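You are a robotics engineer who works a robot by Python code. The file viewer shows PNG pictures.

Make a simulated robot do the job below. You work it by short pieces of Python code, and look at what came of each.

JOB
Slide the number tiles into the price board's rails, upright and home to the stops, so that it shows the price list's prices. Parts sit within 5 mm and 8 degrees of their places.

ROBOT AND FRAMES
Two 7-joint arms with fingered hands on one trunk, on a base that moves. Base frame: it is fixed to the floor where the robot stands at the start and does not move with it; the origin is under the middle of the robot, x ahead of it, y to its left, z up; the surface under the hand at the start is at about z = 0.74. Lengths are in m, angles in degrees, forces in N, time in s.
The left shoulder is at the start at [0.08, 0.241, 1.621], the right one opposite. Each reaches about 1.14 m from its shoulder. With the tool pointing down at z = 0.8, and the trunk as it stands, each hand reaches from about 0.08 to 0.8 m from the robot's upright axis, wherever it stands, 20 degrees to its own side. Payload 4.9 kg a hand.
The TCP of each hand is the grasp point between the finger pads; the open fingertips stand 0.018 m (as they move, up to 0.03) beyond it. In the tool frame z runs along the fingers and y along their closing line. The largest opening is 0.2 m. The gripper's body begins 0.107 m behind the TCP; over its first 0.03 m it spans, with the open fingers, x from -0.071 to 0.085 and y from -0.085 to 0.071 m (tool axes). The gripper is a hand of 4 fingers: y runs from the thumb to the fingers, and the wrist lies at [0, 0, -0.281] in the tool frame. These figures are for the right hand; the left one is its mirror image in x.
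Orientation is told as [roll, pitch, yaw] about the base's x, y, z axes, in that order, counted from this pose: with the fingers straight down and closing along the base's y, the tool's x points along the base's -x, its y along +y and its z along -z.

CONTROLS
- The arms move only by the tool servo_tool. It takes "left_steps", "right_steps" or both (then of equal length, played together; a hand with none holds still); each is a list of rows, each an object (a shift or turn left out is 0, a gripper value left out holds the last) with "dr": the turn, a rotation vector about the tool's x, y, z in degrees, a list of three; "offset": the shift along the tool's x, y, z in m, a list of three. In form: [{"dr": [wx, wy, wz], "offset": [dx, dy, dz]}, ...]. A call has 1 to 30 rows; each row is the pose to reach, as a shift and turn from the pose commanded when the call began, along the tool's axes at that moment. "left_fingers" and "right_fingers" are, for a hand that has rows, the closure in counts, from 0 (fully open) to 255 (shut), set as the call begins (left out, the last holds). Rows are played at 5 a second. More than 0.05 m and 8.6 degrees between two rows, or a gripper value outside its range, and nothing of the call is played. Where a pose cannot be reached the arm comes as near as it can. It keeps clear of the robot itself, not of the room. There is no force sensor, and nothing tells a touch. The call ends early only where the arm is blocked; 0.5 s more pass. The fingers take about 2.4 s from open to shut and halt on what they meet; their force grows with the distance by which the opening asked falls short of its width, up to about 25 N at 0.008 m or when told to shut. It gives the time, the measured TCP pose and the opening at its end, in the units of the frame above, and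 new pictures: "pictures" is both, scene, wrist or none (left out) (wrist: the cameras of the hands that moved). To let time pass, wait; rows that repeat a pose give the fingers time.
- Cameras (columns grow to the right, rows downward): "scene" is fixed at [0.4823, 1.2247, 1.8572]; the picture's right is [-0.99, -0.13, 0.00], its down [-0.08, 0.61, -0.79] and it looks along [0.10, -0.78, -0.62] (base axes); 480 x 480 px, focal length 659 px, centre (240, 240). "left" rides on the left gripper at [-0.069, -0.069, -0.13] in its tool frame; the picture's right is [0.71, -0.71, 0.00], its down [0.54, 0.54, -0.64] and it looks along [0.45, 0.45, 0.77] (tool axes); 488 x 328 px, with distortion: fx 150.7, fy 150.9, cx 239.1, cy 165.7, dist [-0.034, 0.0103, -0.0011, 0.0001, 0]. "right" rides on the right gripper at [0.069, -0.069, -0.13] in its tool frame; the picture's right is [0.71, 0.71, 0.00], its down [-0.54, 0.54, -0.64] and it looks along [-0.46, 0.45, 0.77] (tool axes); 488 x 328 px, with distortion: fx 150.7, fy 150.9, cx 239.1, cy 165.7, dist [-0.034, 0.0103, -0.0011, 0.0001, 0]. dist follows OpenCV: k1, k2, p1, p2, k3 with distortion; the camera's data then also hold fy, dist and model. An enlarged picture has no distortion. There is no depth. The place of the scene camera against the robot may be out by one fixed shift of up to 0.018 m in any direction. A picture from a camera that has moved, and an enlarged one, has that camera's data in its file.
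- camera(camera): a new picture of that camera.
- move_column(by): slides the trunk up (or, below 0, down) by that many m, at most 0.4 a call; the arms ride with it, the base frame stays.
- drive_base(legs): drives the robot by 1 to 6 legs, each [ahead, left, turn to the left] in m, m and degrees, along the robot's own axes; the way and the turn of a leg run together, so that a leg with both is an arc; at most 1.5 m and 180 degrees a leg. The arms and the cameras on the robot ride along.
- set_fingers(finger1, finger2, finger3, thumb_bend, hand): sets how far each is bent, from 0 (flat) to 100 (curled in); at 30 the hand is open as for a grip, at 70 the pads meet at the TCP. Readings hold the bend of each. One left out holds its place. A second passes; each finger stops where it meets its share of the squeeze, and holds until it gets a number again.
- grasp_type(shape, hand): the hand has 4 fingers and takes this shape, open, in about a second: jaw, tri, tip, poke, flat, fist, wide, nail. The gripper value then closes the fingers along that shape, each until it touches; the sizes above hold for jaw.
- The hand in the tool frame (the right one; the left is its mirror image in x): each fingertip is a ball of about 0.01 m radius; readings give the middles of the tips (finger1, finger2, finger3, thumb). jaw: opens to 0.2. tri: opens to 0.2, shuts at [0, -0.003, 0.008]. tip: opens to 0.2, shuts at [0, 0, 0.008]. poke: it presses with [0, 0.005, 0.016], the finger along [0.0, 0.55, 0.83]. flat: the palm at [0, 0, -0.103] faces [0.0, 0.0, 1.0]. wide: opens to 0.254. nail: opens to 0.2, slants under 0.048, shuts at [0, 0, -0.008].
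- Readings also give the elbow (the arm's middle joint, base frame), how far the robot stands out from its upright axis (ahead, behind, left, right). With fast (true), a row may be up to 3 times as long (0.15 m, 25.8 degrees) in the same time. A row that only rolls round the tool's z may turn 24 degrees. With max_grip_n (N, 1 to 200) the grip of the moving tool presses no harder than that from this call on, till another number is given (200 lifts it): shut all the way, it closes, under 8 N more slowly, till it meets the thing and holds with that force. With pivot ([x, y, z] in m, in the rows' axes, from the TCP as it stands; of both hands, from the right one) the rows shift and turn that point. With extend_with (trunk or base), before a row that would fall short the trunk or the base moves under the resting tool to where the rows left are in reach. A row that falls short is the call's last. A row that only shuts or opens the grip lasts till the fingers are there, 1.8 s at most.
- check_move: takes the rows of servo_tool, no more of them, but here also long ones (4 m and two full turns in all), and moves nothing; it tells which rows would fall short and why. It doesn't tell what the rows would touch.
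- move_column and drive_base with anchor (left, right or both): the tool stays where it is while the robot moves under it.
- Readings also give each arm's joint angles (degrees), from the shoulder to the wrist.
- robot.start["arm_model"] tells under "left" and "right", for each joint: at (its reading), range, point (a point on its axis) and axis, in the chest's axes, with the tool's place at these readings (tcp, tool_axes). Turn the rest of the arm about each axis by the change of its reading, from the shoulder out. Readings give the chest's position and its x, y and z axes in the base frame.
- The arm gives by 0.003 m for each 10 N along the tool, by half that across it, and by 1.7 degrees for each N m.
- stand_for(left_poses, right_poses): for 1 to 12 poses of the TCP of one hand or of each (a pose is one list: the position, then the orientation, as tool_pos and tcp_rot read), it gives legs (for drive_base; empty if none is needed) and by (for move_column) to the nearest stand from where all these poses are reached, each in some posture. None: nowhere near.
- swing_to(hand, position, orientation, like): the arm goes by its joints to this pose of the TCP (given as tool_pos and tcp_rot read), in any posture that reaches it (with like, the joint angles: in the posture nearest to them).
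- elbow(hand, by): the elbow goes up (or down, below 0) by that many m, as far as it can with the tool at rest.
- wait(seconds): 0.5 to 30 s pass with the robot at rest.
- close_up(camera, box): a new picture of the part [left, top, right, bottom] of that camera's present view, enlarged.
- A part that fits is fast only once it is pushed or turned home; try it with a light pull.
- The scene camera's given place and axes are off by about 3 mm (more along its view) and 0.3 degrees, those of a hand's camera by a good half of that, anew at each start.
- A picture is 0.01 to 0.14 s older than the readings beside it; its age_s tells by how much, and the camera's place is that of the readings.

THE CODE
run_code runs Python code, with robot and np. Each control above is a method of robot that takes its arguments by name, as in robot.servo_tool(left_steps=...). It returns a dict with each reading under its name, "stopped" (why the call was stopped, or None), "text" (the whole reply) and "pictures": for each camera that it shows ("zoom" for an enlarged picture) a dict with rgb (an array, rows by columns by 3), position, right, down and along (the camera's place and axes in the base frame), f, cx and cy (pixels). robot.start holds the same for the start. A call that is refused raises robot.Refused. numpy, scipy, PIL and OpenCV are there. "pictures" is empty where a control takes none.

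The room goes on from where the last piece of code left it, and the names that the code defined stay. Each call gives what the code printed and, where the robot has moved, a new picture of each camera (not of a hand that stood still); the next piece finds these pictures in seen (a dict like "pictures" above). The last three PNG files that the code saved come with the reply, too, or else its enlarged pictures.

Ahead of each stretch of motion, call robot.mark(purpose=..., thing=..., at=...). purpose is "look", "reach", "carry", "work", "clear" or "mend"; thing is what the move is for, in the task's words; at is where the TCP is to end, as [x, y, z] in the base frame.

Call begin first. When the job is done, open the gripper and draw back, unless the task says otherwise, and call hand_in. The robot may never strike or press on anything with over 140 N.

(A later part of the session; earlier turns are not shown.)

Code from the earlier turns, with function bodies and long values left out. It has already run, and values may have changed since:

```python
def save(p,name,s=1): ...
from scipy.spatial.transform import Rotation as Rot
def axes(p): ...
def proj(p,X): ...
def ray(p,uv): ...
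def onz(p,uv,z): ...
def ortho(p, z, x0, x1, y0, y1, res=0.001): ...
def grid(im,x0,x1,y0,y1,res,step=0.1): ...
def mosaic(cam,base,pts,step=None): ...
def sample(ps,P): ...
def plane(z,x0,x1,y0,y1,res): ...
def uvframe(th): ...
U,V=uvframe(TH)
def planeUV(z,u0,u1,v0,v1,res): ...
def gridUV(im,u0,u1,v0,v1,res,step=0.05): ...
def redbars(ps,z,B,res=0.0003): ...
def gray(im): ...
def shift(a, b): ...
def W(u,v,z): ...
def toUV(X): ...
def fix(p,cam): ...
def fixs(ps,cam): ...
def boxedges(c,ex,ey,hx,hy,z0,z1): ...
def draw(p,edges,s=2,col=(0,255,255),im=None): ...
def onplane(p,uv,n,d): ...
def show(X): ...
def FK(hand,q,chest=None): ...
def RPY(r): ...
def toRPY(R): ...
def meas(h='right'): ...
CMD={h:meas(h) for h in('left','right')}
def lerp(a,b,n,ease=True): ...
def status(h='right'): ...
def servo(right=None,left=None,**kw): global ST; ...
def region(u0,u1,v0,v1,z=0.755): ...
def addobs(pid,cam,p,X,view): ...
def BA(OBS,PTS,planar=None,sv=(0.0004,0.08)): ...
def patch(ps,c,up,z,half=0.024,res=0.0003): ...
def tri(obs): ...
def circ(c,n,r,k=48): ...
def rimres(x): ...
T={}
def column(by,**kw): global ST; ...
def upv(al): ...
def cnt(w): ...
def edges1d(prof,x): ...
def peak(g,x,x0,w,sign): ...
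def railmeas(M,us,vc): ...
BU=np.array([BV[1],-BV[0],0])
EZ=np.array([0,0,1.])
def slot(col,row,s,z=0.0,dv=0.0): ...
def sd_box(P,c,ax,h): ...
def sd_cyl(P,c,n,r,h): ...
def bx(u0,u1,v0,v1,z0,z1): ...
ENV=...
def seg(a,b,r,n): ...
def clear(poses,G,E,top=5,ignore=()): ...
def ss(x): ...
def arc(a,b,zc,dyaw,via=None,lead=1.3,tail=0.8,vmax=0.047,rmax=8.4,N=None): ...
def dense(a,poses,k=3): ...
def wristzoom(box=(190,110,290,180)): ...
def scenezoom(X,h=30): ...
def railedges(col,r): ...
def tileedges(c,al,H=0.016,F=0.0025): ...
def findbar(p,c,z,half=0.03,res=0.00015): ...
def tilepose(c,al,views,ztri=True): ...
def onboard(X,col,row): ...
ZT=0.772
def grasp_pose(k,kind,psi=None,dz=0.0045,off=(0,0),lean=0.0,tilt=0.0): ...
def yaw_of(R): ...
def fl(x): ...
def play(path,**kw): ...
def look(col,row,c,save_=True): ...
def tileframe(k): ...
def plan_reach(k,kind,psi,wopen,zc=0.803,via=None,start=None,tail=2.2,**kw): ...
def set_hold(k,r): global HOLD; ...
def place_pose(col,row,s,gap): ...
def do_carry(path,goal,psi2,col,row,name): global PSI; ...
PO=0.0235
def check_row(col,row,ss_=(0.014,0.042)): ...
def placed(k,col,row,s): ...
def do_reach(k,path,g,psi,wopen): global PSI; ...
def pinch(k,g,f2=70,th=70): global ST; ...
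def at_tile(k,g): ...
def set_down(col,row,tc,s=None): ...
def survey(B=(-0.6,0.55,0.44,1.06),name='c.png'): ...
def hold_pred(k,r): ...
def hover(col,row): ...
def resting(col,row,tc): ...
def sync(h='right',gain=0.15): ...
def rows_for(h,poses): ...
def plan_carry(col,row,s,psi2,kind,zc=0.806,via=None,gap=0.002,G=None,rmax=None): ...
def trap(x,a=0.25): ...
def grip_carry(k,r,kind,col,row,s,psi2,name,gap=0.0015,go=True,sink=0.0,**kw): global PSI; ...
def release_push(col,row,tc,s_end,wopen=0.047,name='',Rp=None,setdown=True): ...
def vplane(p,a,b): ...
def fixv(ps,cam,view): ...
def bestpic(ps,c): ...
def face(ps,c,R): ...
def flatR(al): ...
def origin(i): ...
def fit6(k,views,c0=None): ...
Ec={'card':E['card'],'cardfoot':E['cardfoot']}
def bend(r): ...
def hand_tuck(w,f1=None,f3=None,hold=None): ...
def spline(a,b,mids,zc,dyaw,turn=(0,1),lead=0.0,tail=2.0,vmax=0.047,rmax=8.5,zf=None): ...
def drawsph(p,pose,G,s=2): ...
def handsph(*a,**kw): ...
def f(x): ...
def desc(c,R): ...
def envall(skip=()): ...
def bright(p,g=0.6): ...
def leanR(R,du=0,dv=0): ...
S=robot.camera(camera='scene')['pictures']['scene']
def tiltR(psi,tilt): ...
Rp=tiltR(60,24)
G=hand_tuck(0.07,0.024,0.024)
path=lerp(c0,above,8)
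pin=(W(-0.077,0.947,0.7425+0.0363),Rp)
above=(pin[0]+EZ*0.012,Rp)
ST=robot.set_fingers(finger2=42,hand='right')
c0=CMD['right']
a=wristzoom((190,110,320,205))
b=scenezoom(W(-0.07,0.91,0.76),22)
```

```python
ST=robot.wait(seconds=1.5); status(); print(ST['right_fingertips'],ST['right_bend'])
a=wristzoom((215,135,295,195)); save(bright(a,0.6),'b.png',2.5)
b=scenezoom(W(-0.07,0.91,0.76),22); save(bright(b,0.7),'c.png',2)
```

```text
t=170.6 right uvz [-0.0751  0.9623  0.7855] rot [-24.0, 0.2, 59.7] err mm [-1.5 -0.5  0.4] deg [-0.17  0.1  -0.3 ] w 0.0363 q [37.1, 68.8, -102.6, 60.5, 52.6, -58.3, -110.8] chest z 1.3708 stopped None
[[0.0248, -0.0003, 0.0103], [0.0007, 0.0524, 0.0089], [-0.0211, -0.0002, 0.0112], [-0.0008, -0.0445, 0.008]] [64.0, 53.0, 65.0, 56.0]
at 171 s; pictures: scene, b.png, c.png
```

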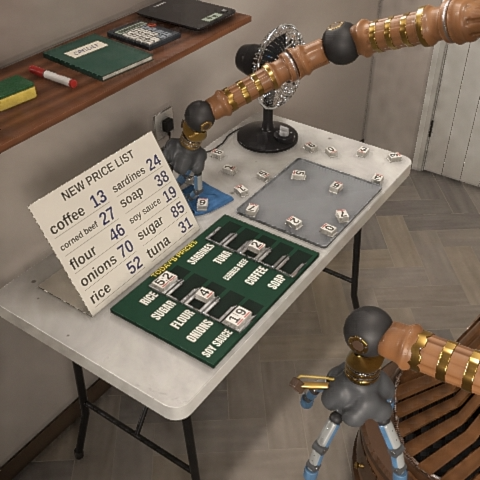

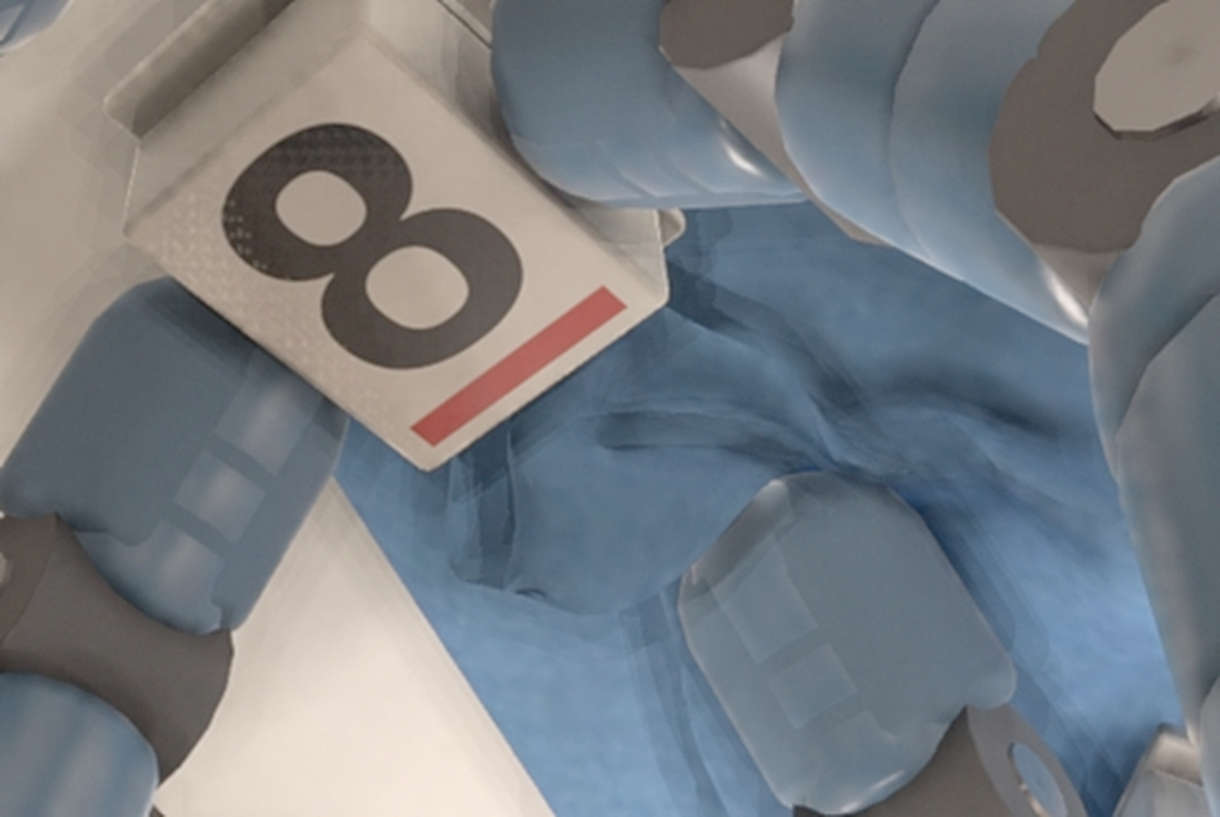

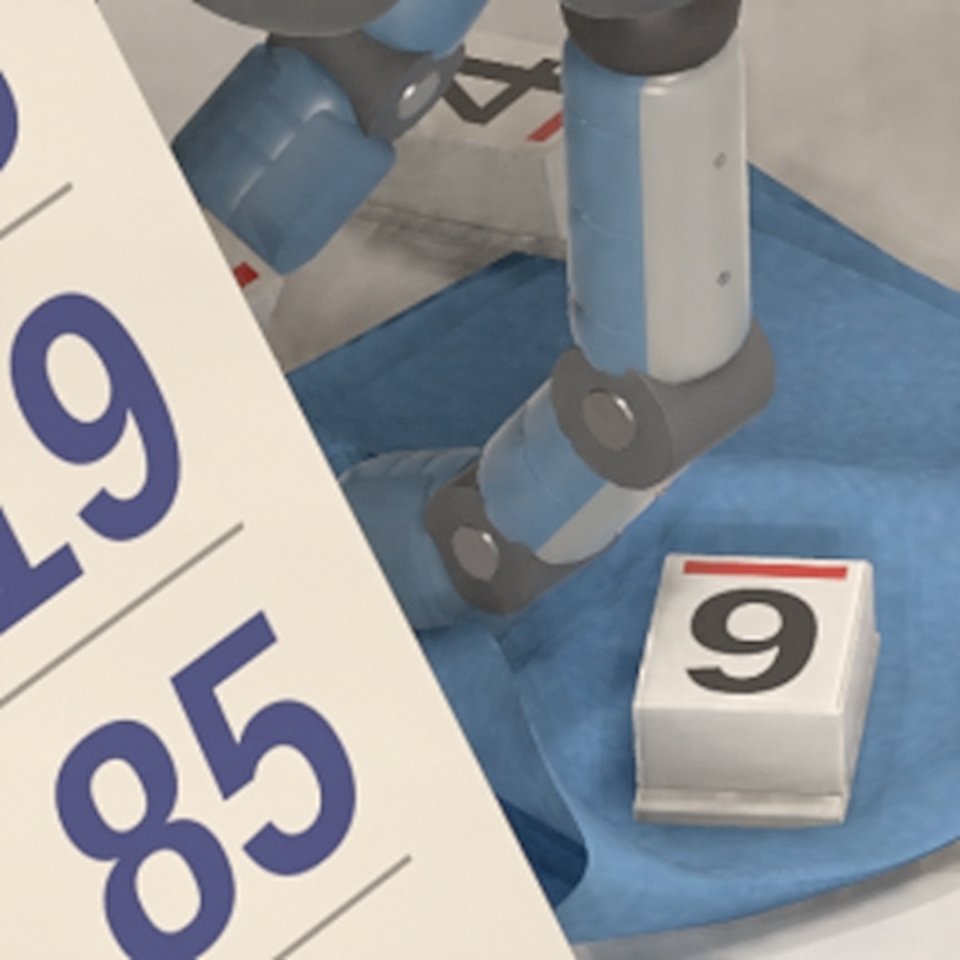

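```python
c0=CMD['right']; servo(right=lerp(c0,(c0[0]+EZ*0.011-V*0.004,Rp),10,False)); print(ST['right_fingertips'],ST['right_bend'])
a=wristzoom((205,125,315,205)); save(bright(a,0.6),'b.png',2.5)
b=scenezoom(W(-0.07,0.90,0.76),24); save(bright(b,0.7),'c.png',2)
```

```text
t=172.9 right uvz [-0.0747  0.9583  0.7986] rot [-24.0, 0.2, 59.6] err mm [-1.6 -0.8  2.5] deg [-0.17  0.1  -0.4 ] w 0.0363 q [38.3, 69.5, -102.5, 63.4, 52.1, -59.8, -109.6] chest z 1.3708 stopped None
[[0.0248, -0.0003, 0.0103], [0.0007, 0.0524, 0.0089], [-0.0211, -0.0002, 0.0112], [-0.0008, -0.0445, 0.008]] [64.0, 53.0, 65.0, 56.0]
at 173 s; pictures: scene, right, b.png, c.png
```

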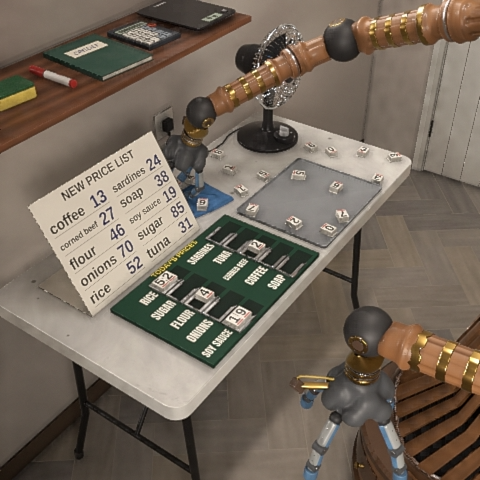

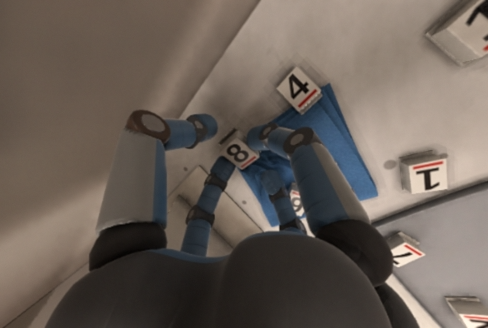

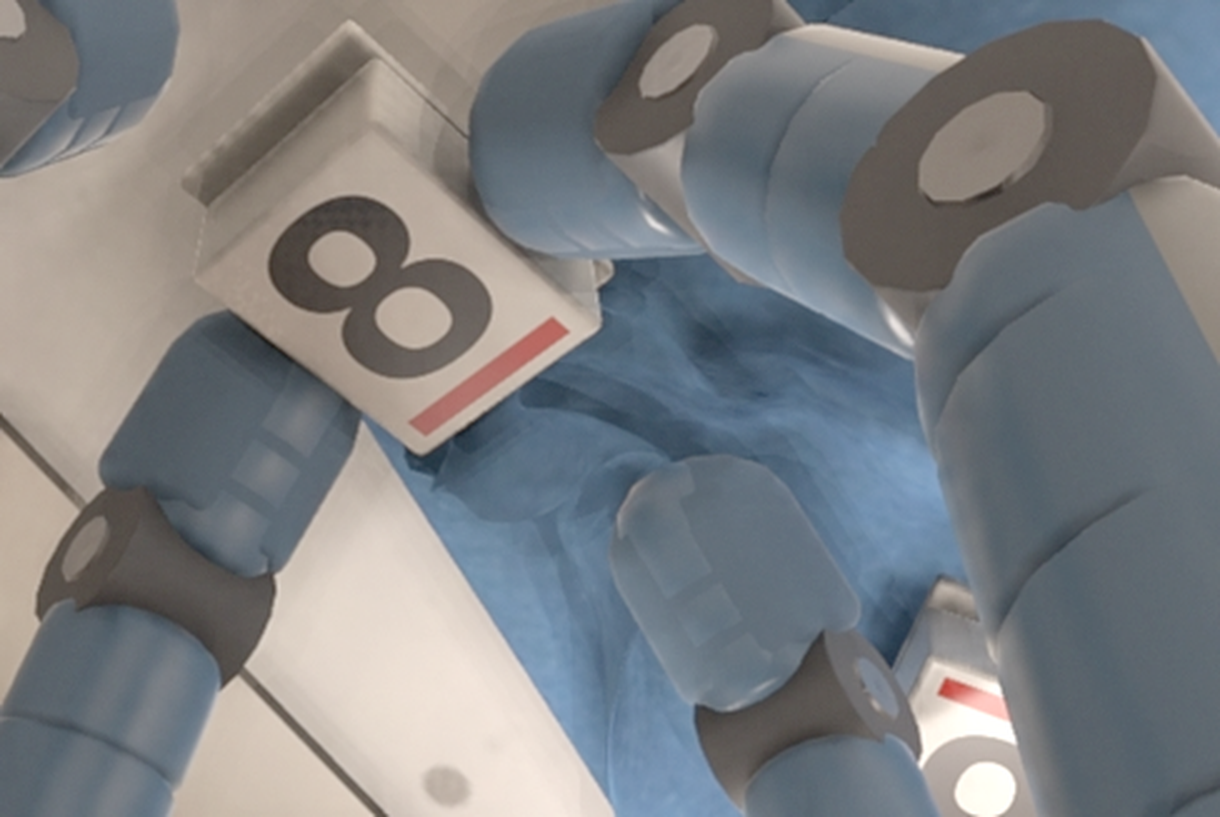

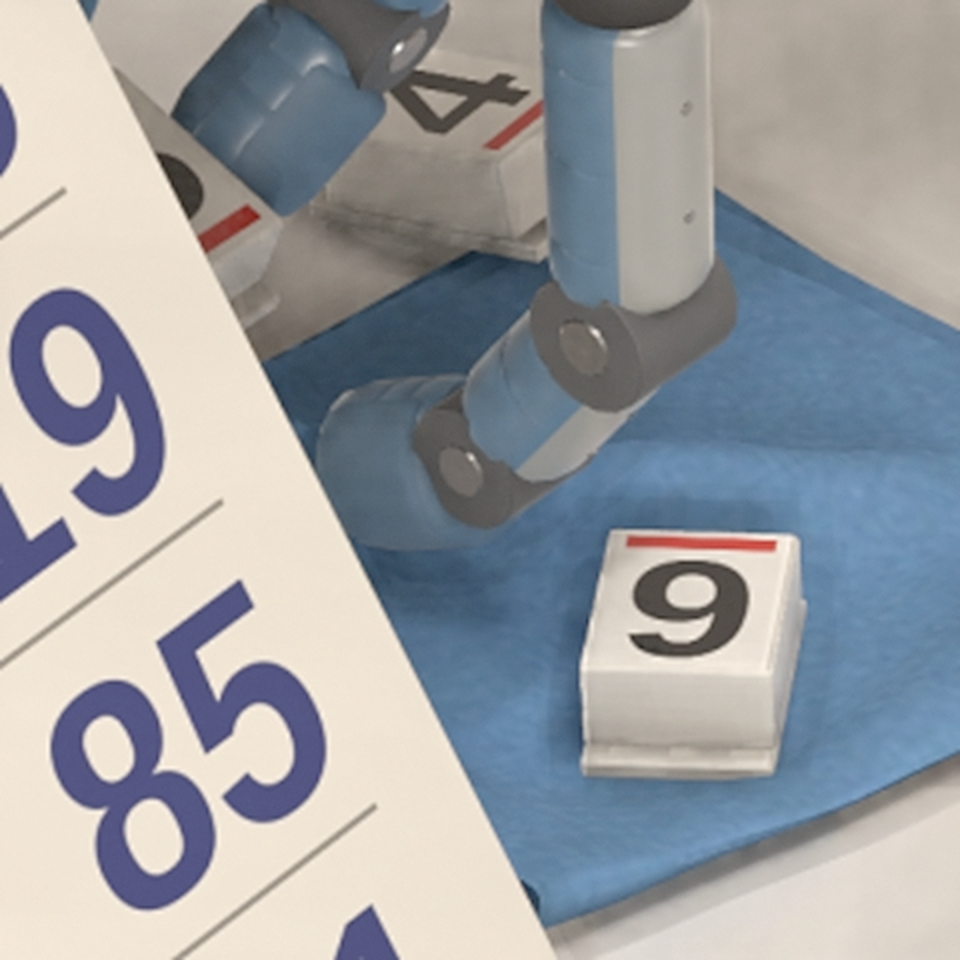

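```python
c0=CMD['right']; m=(W(-0.055,0.925,0.812),tiltR(60,12)); path=lerp(c0,m,5)
print(clear(dense(c0,path),hand_tuck(0.085,0.024,0.024),envall([0]),4))
servo(right=path); print(ST['right_fingertips'],ST['right_bend'])
a=wristzoom((195,115,315,200)); save(bright(a,0.6),'b.png',2.5)
b=scenezoom(W(-0.07,0.90,0.77),28); save(bright(b,0.7),'c.png',2)
```

```text
[('f2tip/cloth', 13.2, 0), ('body/card', 16.2, 0), ('f2tip/table', 18.7, 0), ('f2tip/T1', 19.1, 8)]
t=174.3 right uvz [-0.0546  0.9245  0.8135] rot [-12.3, -0.1, 60.1] err mm [-0.7 -0.2  1.5] deg [-0.06 -0.31  0.1 ] w 0.0363 q [40.7, 71.1, -100.0, 64.2, 65.5, -66.6, -119.1] chest z 1.3701 stopped None
[[0.0248, -0.0003, 0.0103], [0.0007, 0.0524, 0.0089], [-0.0211, -0.0002, 0.0112], [-0.0008, -0.0445, 0.008]] [64.0, 53.0, 65.0, 56.0]
at 174 s; pictures: scene, right, b.png, c.png
```

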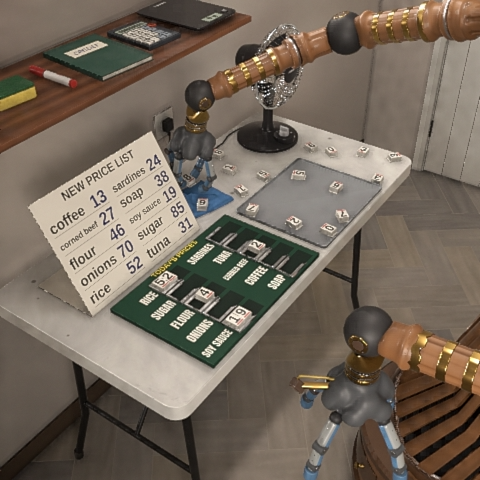

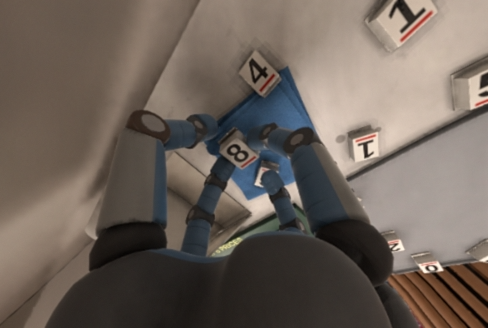

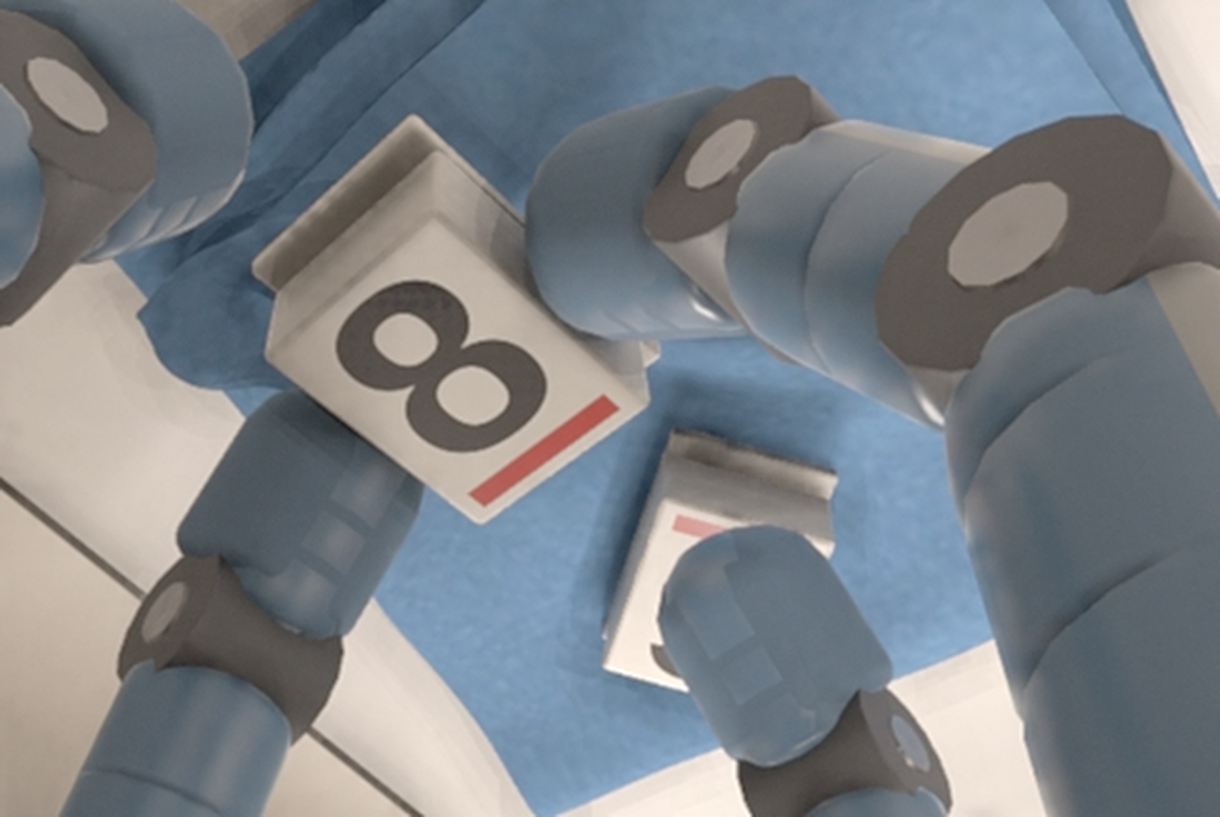

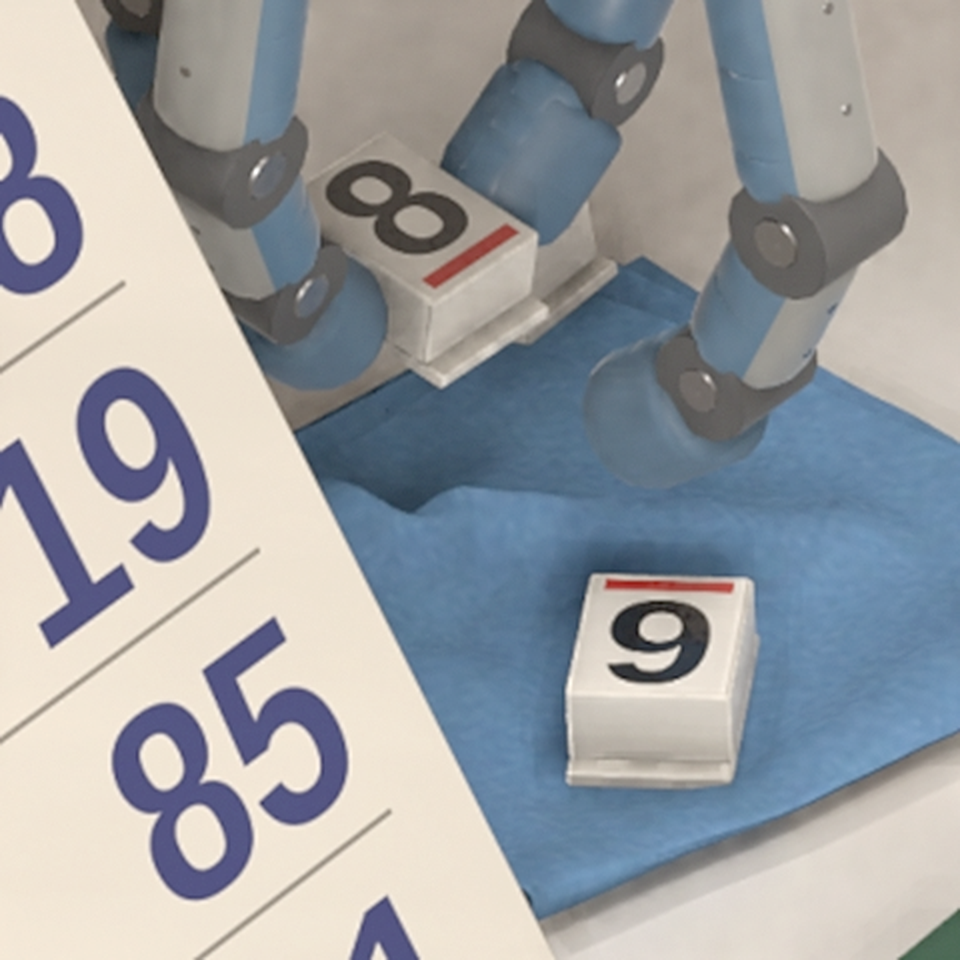

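```python
p,R=meas()
T[0]['R']=Rot.from_rotvec(R[:,0]*np.radians(15)).as_matrix()@np.stack([R[:,0],-R[:,1],-R[:,2]],1)
c3,R3=fit6(0,[[wristzoom()],[scenezoom(p,20)]],p+R@np.array([0.002,0.001,0.004]))
print('in tool',(R.T@(c3-p)*1000).round(1),Rot.from_matrix(np.stack([R[:,0],-R[:,1],-R[:,2]],1).T@R3).as_rotvec(degrees=True).round(1))
c4,R4=fit6(0,[[wristzoom()]],c3)
print('in tool',(R.T@(c4-p)*1000).round(1),Rot.from_matrix(np.stack([R[:,0],-R[:,1],-R[:,2]],1).T@R4).as_rotvec(degrees=True).round(1))
def tilebox(c,R):
    out=[]
    for hx,hy,z0,z1 in((0.014,0.01775,-0.0135,0),(0.014,0.0215,-0.016,-0.0135)):
        cs=[c+R@np.array([sx*hx,sy*hy,z]) for z in(z0,z1) for sx,sy in((-1,-1),(1,-1),(1,1),(-1,1))]
        out+=[(cs[i],cs[j]) for i,j in[(0,1),(1,2),(2,3),(3,0),(4,5),(5,6),(6,7),(7,4),(0,4),(1,5),(2,6),(3,7)]]
    return out
save(draw(wristzoom(),tilebox(c3,R3)),'a.png'); save(draw(scenezoom(p,14),tilebox(c3,R3)),'b.png')
```

```text
0 c [-0.0544  0.927   0.8073] al -30.0 roll(x up) 0.7 pitch(top up) 12.1 ncc [0.965, 0.964] [ 0.1  0.  -0.1 -0. ]
in tool [ 0.  -1.2  6.6] [-0.2 -0.9 -0. ]
0 c [-0.0549  0.9269  0.8065] al -30.2 roll(x up) 0.2 pitch(top up) 12.2 ncc [0.966] [-0. -0.]
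in tool [-0.4 -0.9  7.3] [-0.1 -0.4 -0.3]
at 174 s; pictures: a.png, b.png
```

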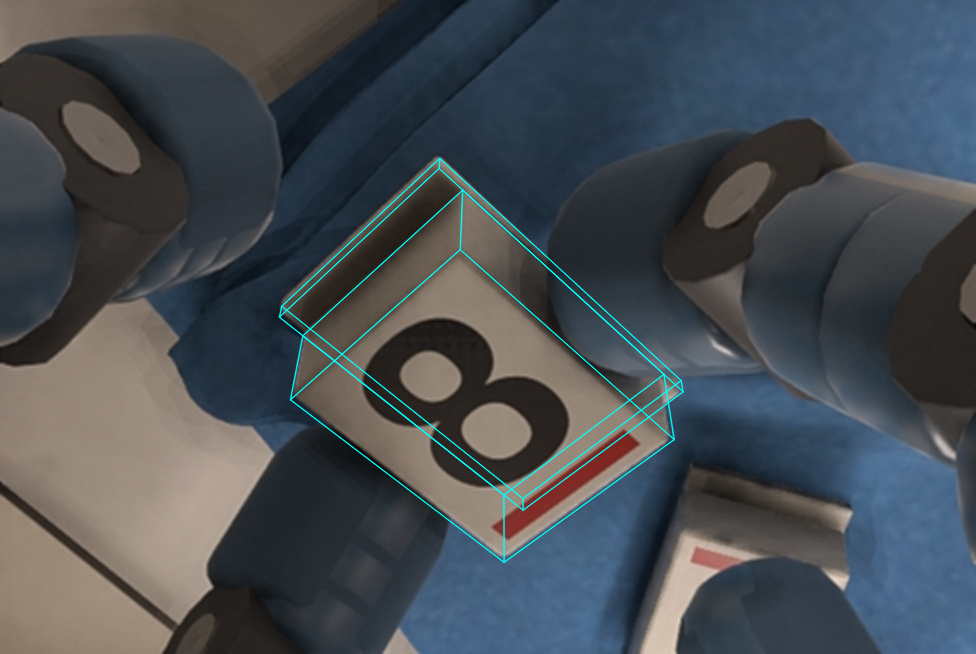

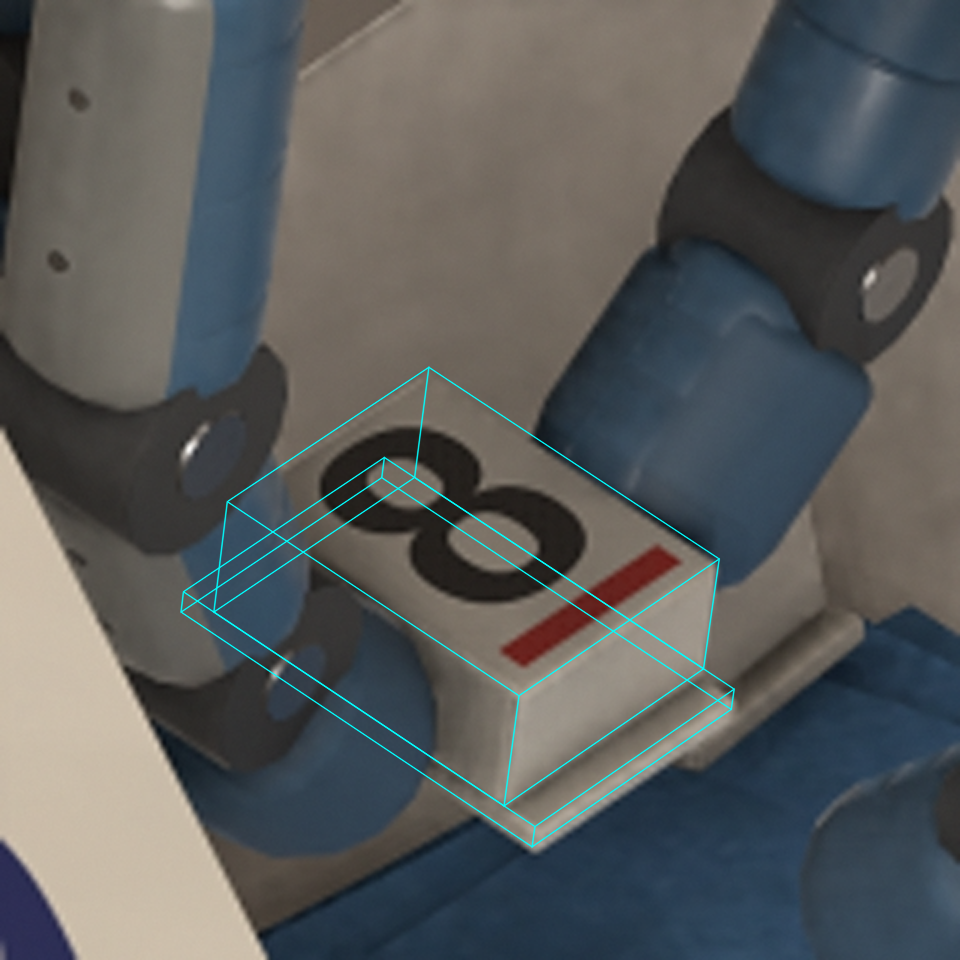

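```python
HOLD=dict(k=0,off=np.array([-0.0002,-0.001,0.0068]),Rt=np.diag([1.,-1,-1]))
sync(); goal=place_pose('L',1,0.084,0.001); print(toRPY(goal[1]))
path=spline(CMD['right'],goal,[W(-0.065,0.80,0),W(-0.17,0.69,0)],0.812,2.6,tail=2.0)
G=hand_tuck(0.08,0.024,0.024,hold='L'); G['held'][:,2]+=0.003
print(len(path),clear(dense(CMD['right'],path),G,envall([0]),8))
print(robot.check_move(right_steps=rows_for('right',path))['text'].split('\n')[0])
robot.mark(purpose='carry',thing='number tile 8 to the sugar rail',at=fl(goal[0]))
if min(x[1] for x in clear(dense(CMD['right'],path),G,Ec|{'card':ENV['card']},3))>14:
    play(path); PSI=62.58; r=hover('L',1)
```

```text
[ 0.    0.   62.58]
14 [('held/board', 2.1, 41), ('held/wallL1-1', 5.8, 41), ('f2tip/board', 6.6, 41), ('thtip/board', 6.6, 41), ('f1/board', 6.6, 41), ('f3/board', 6.6, 41), ('held/wallL11', 6.7, 41), ('held/wallL21', 10.9, 41)]
every row is in reach
t=177.6 right uvz [-0.3551  0.6674  0.7793] rot [0.0, 0.2, 62.5] err mm [ 0.4 -0.9 -0.5] deg [-0.18  0.09 -0.08] w 0.0363 q [11.7, 65.0, -93.5, 61.5, 69.0, -75.4, -99.2] chest z 1.3704 stopped None
  tile [([2.2, 0.8, -0.1], np.float64(-1.0), np.float64(21.7)), ([2.5, 0.2, -0.1], np.float64(0.3), np.float64(22.4))] z 0.7724 res [np.float64(1.1), np.float64(1.3)]
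  tile [([2.3, 0.8, 0.0], np.float64(-1.0), np.float64(21.7)), ([2.4, 0.1, -0.0], np.float64(0.3), np.float64(22.4))] 
  on board s,dv,z [87.0, 1.2, 772.5] angle -0.4
at 178 s; pictures: scene, right, a.png, b.png
```

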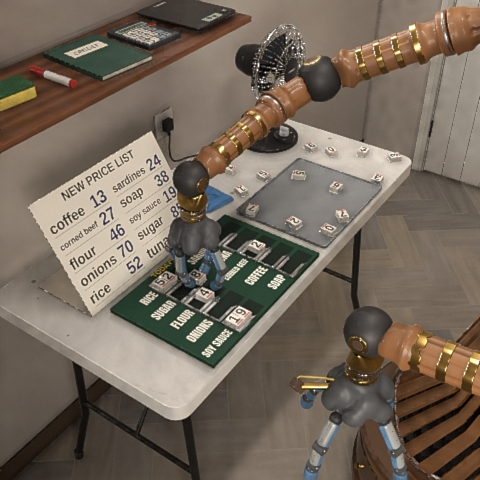

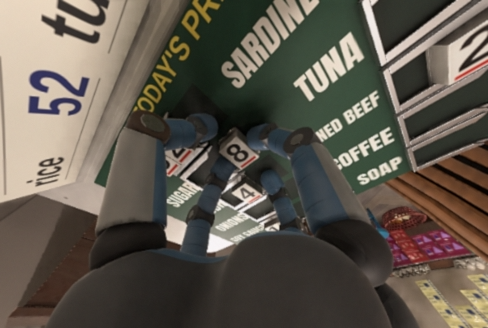

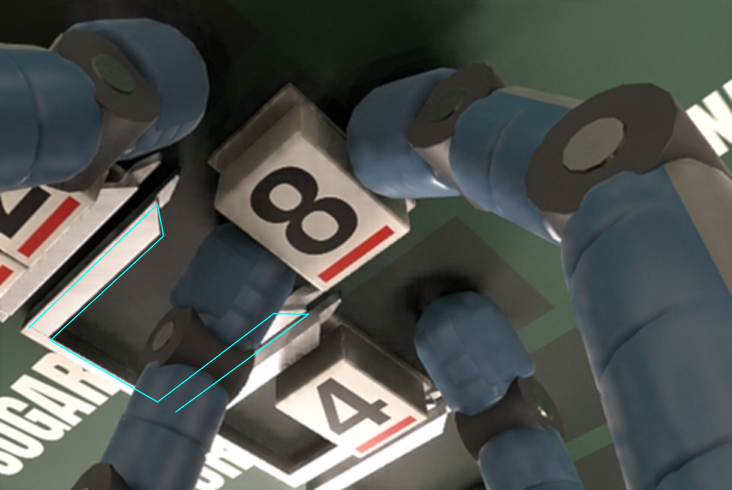

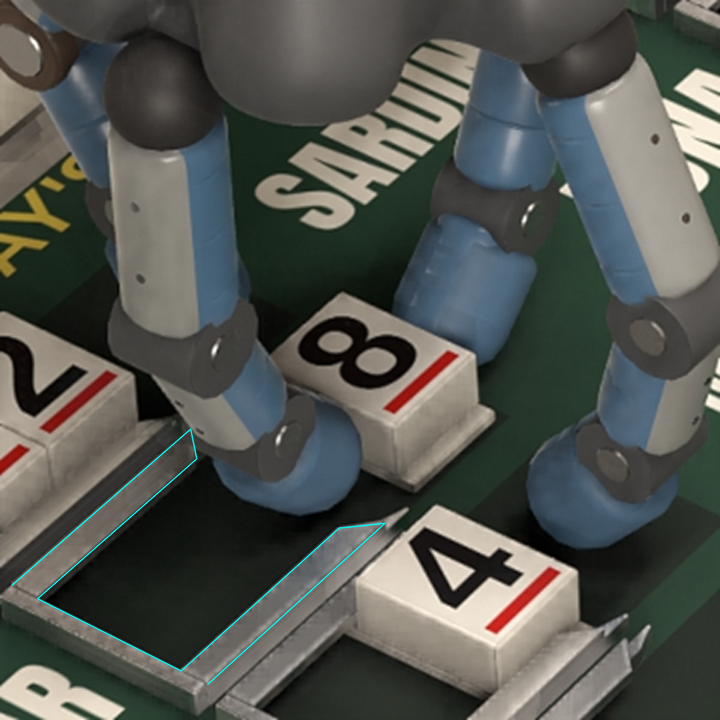

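```python
robot.mark(purpose='work',thing='slide number tile 8 into the sugar rail',at=fl(slot('L',1,0.0685,ZT+0.005)))
ST=robot.set_fingers(finger1=60,finger3=60,hand='right'); print(ST['right_fingertips'],ST['right_bend'])
ft=ST['right_fingertips']
assert ft[0][0]-ft[2][0]>0.052
c0=CMD['right']; up1=(c0[0]+EZ*0.03,c0[1])
servo(right=[(c0[0]+EZ*0.004,c0[1]),(c0[0]+EZ*0.016,c0[1]),(c0[0]+EZ*0.028+BU*0.004,c0[1])]); print(ST['right_fingertips'],ST['right_bend'])
r=resting('L',1,slot('L',1,0.087,ZT))
```

```text
[[0.0292, 0.0009, 0.0091], [-0.0005, 0.0661, 0.0099], [-0.0256, 0.0002, 0.0091], [-0.0008, -0.0445, 0.008]] [61.0, 47.0, 63.0, 56.0]
t=180.0 right uvz [-0.3531  0.6664  0.8056] rot [-0.2, 0.1, 62.5] err mm [ 0.4  1.4 -2.2] deg [-0.18 -0.13 -0.08] w 0.0422 q [13.2, 66.9, -93.6, 65.3, 69.8, -77.4, -97.4] chest z 1.3709 stopped None
[[0.0349, -0.0002, 0.0099], [0.0, 0.0787, 0.0078], [-0.0329, 0.0002, 0.0095], [-0.0008, -0.0445, 0.008]] [60.0, 42.0, 60.0, 56.0]
  tile [([0.4, 0.8, 0.0], np.float64(-0.5), np.float64(22.0))] 
  tile [([-0.4, 1.7, 0.0], np.float64(-0.6), np.float64(21.9))] 
  resting s,dv [87.4  0.8] angle -0.5
at 180 s; pictures: scene, right, a.png, b.png
```

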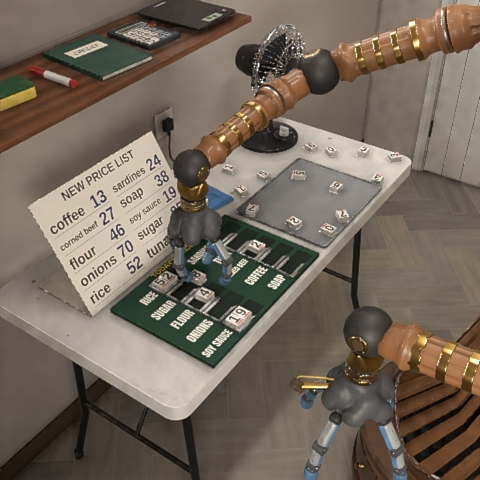

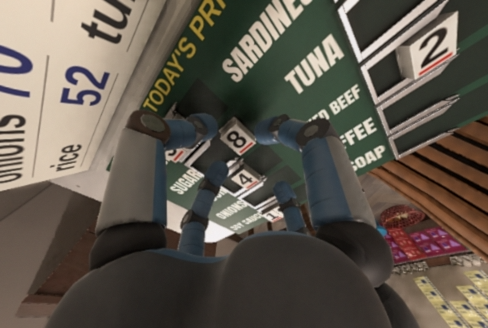

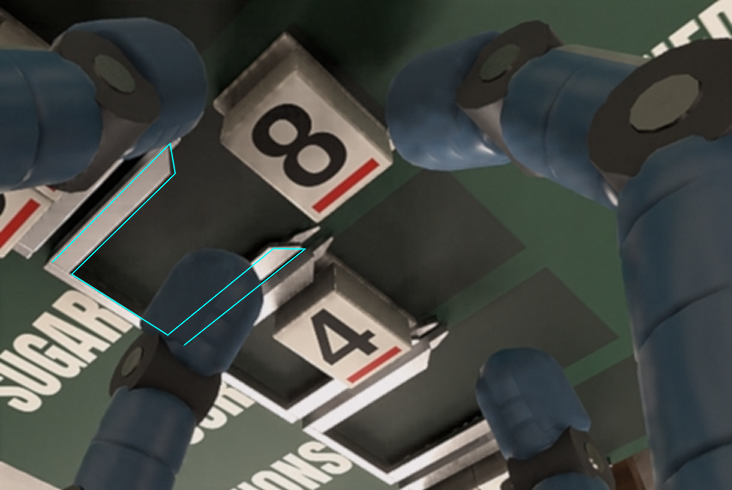

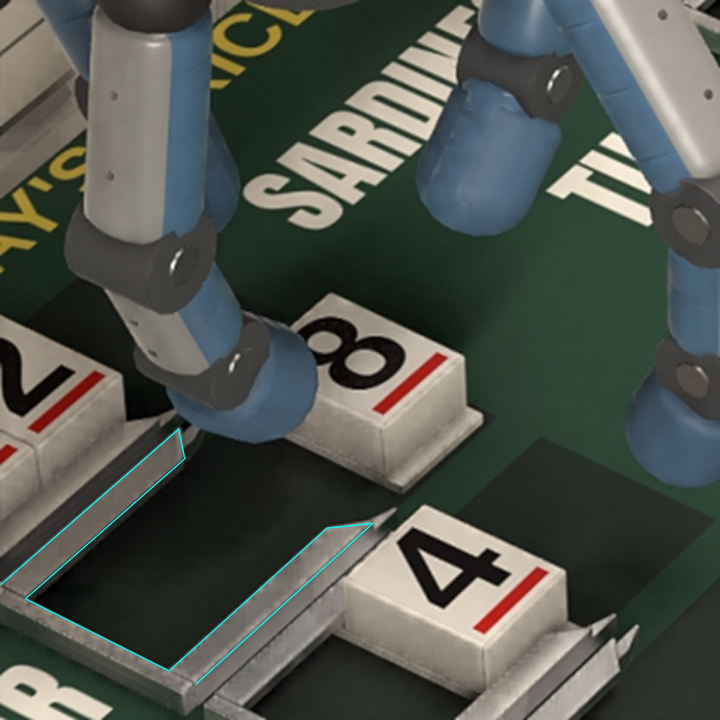

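```python
Rq=CMD['right'][1]; zp=ZT+0.0048
b1=(slot('L',1,0.118,CMD['right'][0][2]),Rq)
servo(right=lerp(CMD['right'],b1,6),right_fingers=cnt(0.009)); print(ST['right_fingertips'],ST['right_bend'])
while abs(ST['right_fingertips'][2][0])<0.138 and ST['time']<186:
    ST=robot.wait(seconds=0.5); print(ST['right_fingertips'],ST['right_bend'])
```

```text
t=181.7 right uvz [-0.3214  0.6674  0.8075] rot [-0.1, 0.1, 62.5] err mm [-0.2 -0.4 -0.3] deg [-0.13 -0.04 -0.08] w 0.0196 q [18.2, 66.3, -94.7, 70.9, 68.5, -78.2, -96.5] chest z 1.3709 stopped None
[[0.1467, -0.0001, -0.0131], [-0.0002, 0.0267, 0.0094], [-0.1455, -0.0001, -0.0132], [-0.0004, -0.0145, 0.0076]] [0.0, 63.0, 0.0, 68.0]
at 182 s; pictures: scene, right
```

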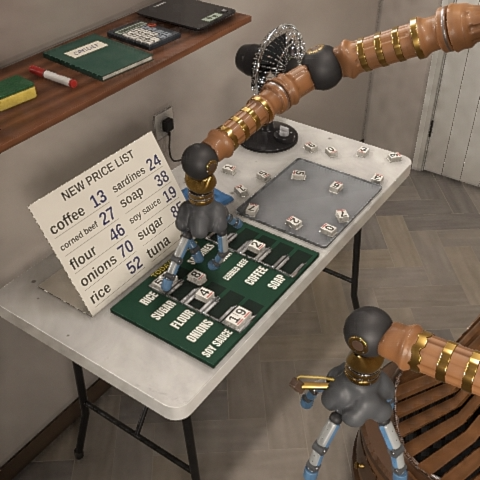

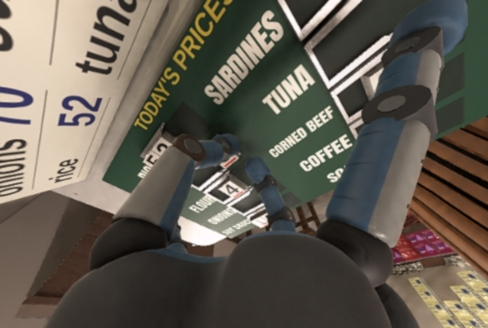

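```python
sync(); b2=(slot('L',1,0.118,zp,0.0004),Rq); e=(slot('L',1,0.045+PO,zp),Rq)
rows=lerp(CMD['right'],b2,5)+lerp(b2,e,6)+[e,(e[0]+BU*0.004+EZ*0.006,Rq),(e[0]+BU*0.008+EZ*0.024,Rq)]
servo(right=rows); sync(); print(ST['right_fingertips'],ST['right_bend'])
rr=check_row('L',1,(0.045,))
M=survey((-0.2,0.55,0.44,1.06))
for t in redbars(M,0.758,(-0.15,0.55,0.44,1.06)): print(show(t['c']+0.014*np.r_[t['up'],0]),round(t['ang'],1),round(t['L'],4))
```

```text
t=185.1 right uvz [-0.3651  0.6663  0.8023] rot [-0.1, 0.1, 62.5] err mm [-0.5  2.1  1.5] deg [-0.13 -0.04 -0.08] w 0.012 q [11.2, 66.3, -92.3, 62.3, 69.4, -77.2, -98.5] chest z 1.3706 stopped None
[[0.1263, -0.0001, 0.0018], [0.0, 0.0093, 0.0032], [-0.1154, -0.0004, 0.006], [0.0004, -0.0079, 0.0052]] [17.0, 72.0, 26.0, 68.0]
  tile [([-0.7, -0.2, 0.0], np.float64(-0.1), np.float64(22.1))] 
  s,dv [44.3 -0.2] angle -0.1
[0.472 1.025 0.758] -159.1 0.017
[0.531 1.011 0.758] 20.8 0.0229
[0.406 0.933 0.758] 170.2 0.0262
[0.126 0.905 0.758] -20.2 0.0214
[0.047 0.807 0.758] 131.2 0.0215
[0.154 0.796 0.758] -37.2 0.0215
[0.389 0.761 0.758] 133.7 0.0213
[-0.017  0.725  0.758] 79.4 0.0217
[0.219 0.708 0.758] 175.2 0.0218
[0.401 0.691 0.758] -58.8 0.0214
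[0.459 0.605 0.758] -115.5 0.0214
[-0.002  0.593  0.758] 143.7 0.0216
[0.224 0.58  0.758] 64.2 0.0217
[0.104 0.497 0.758] 107.9 0.0216
[0.022 0.497 0.758] 148.8 0.0217
[0.334 0.495 0.758] 68.8 0.0216
[0.485 0.506 0.758] 21.2 0.0213
at 185 s; pictures: scene, right, a.png, b.png, c.png
```

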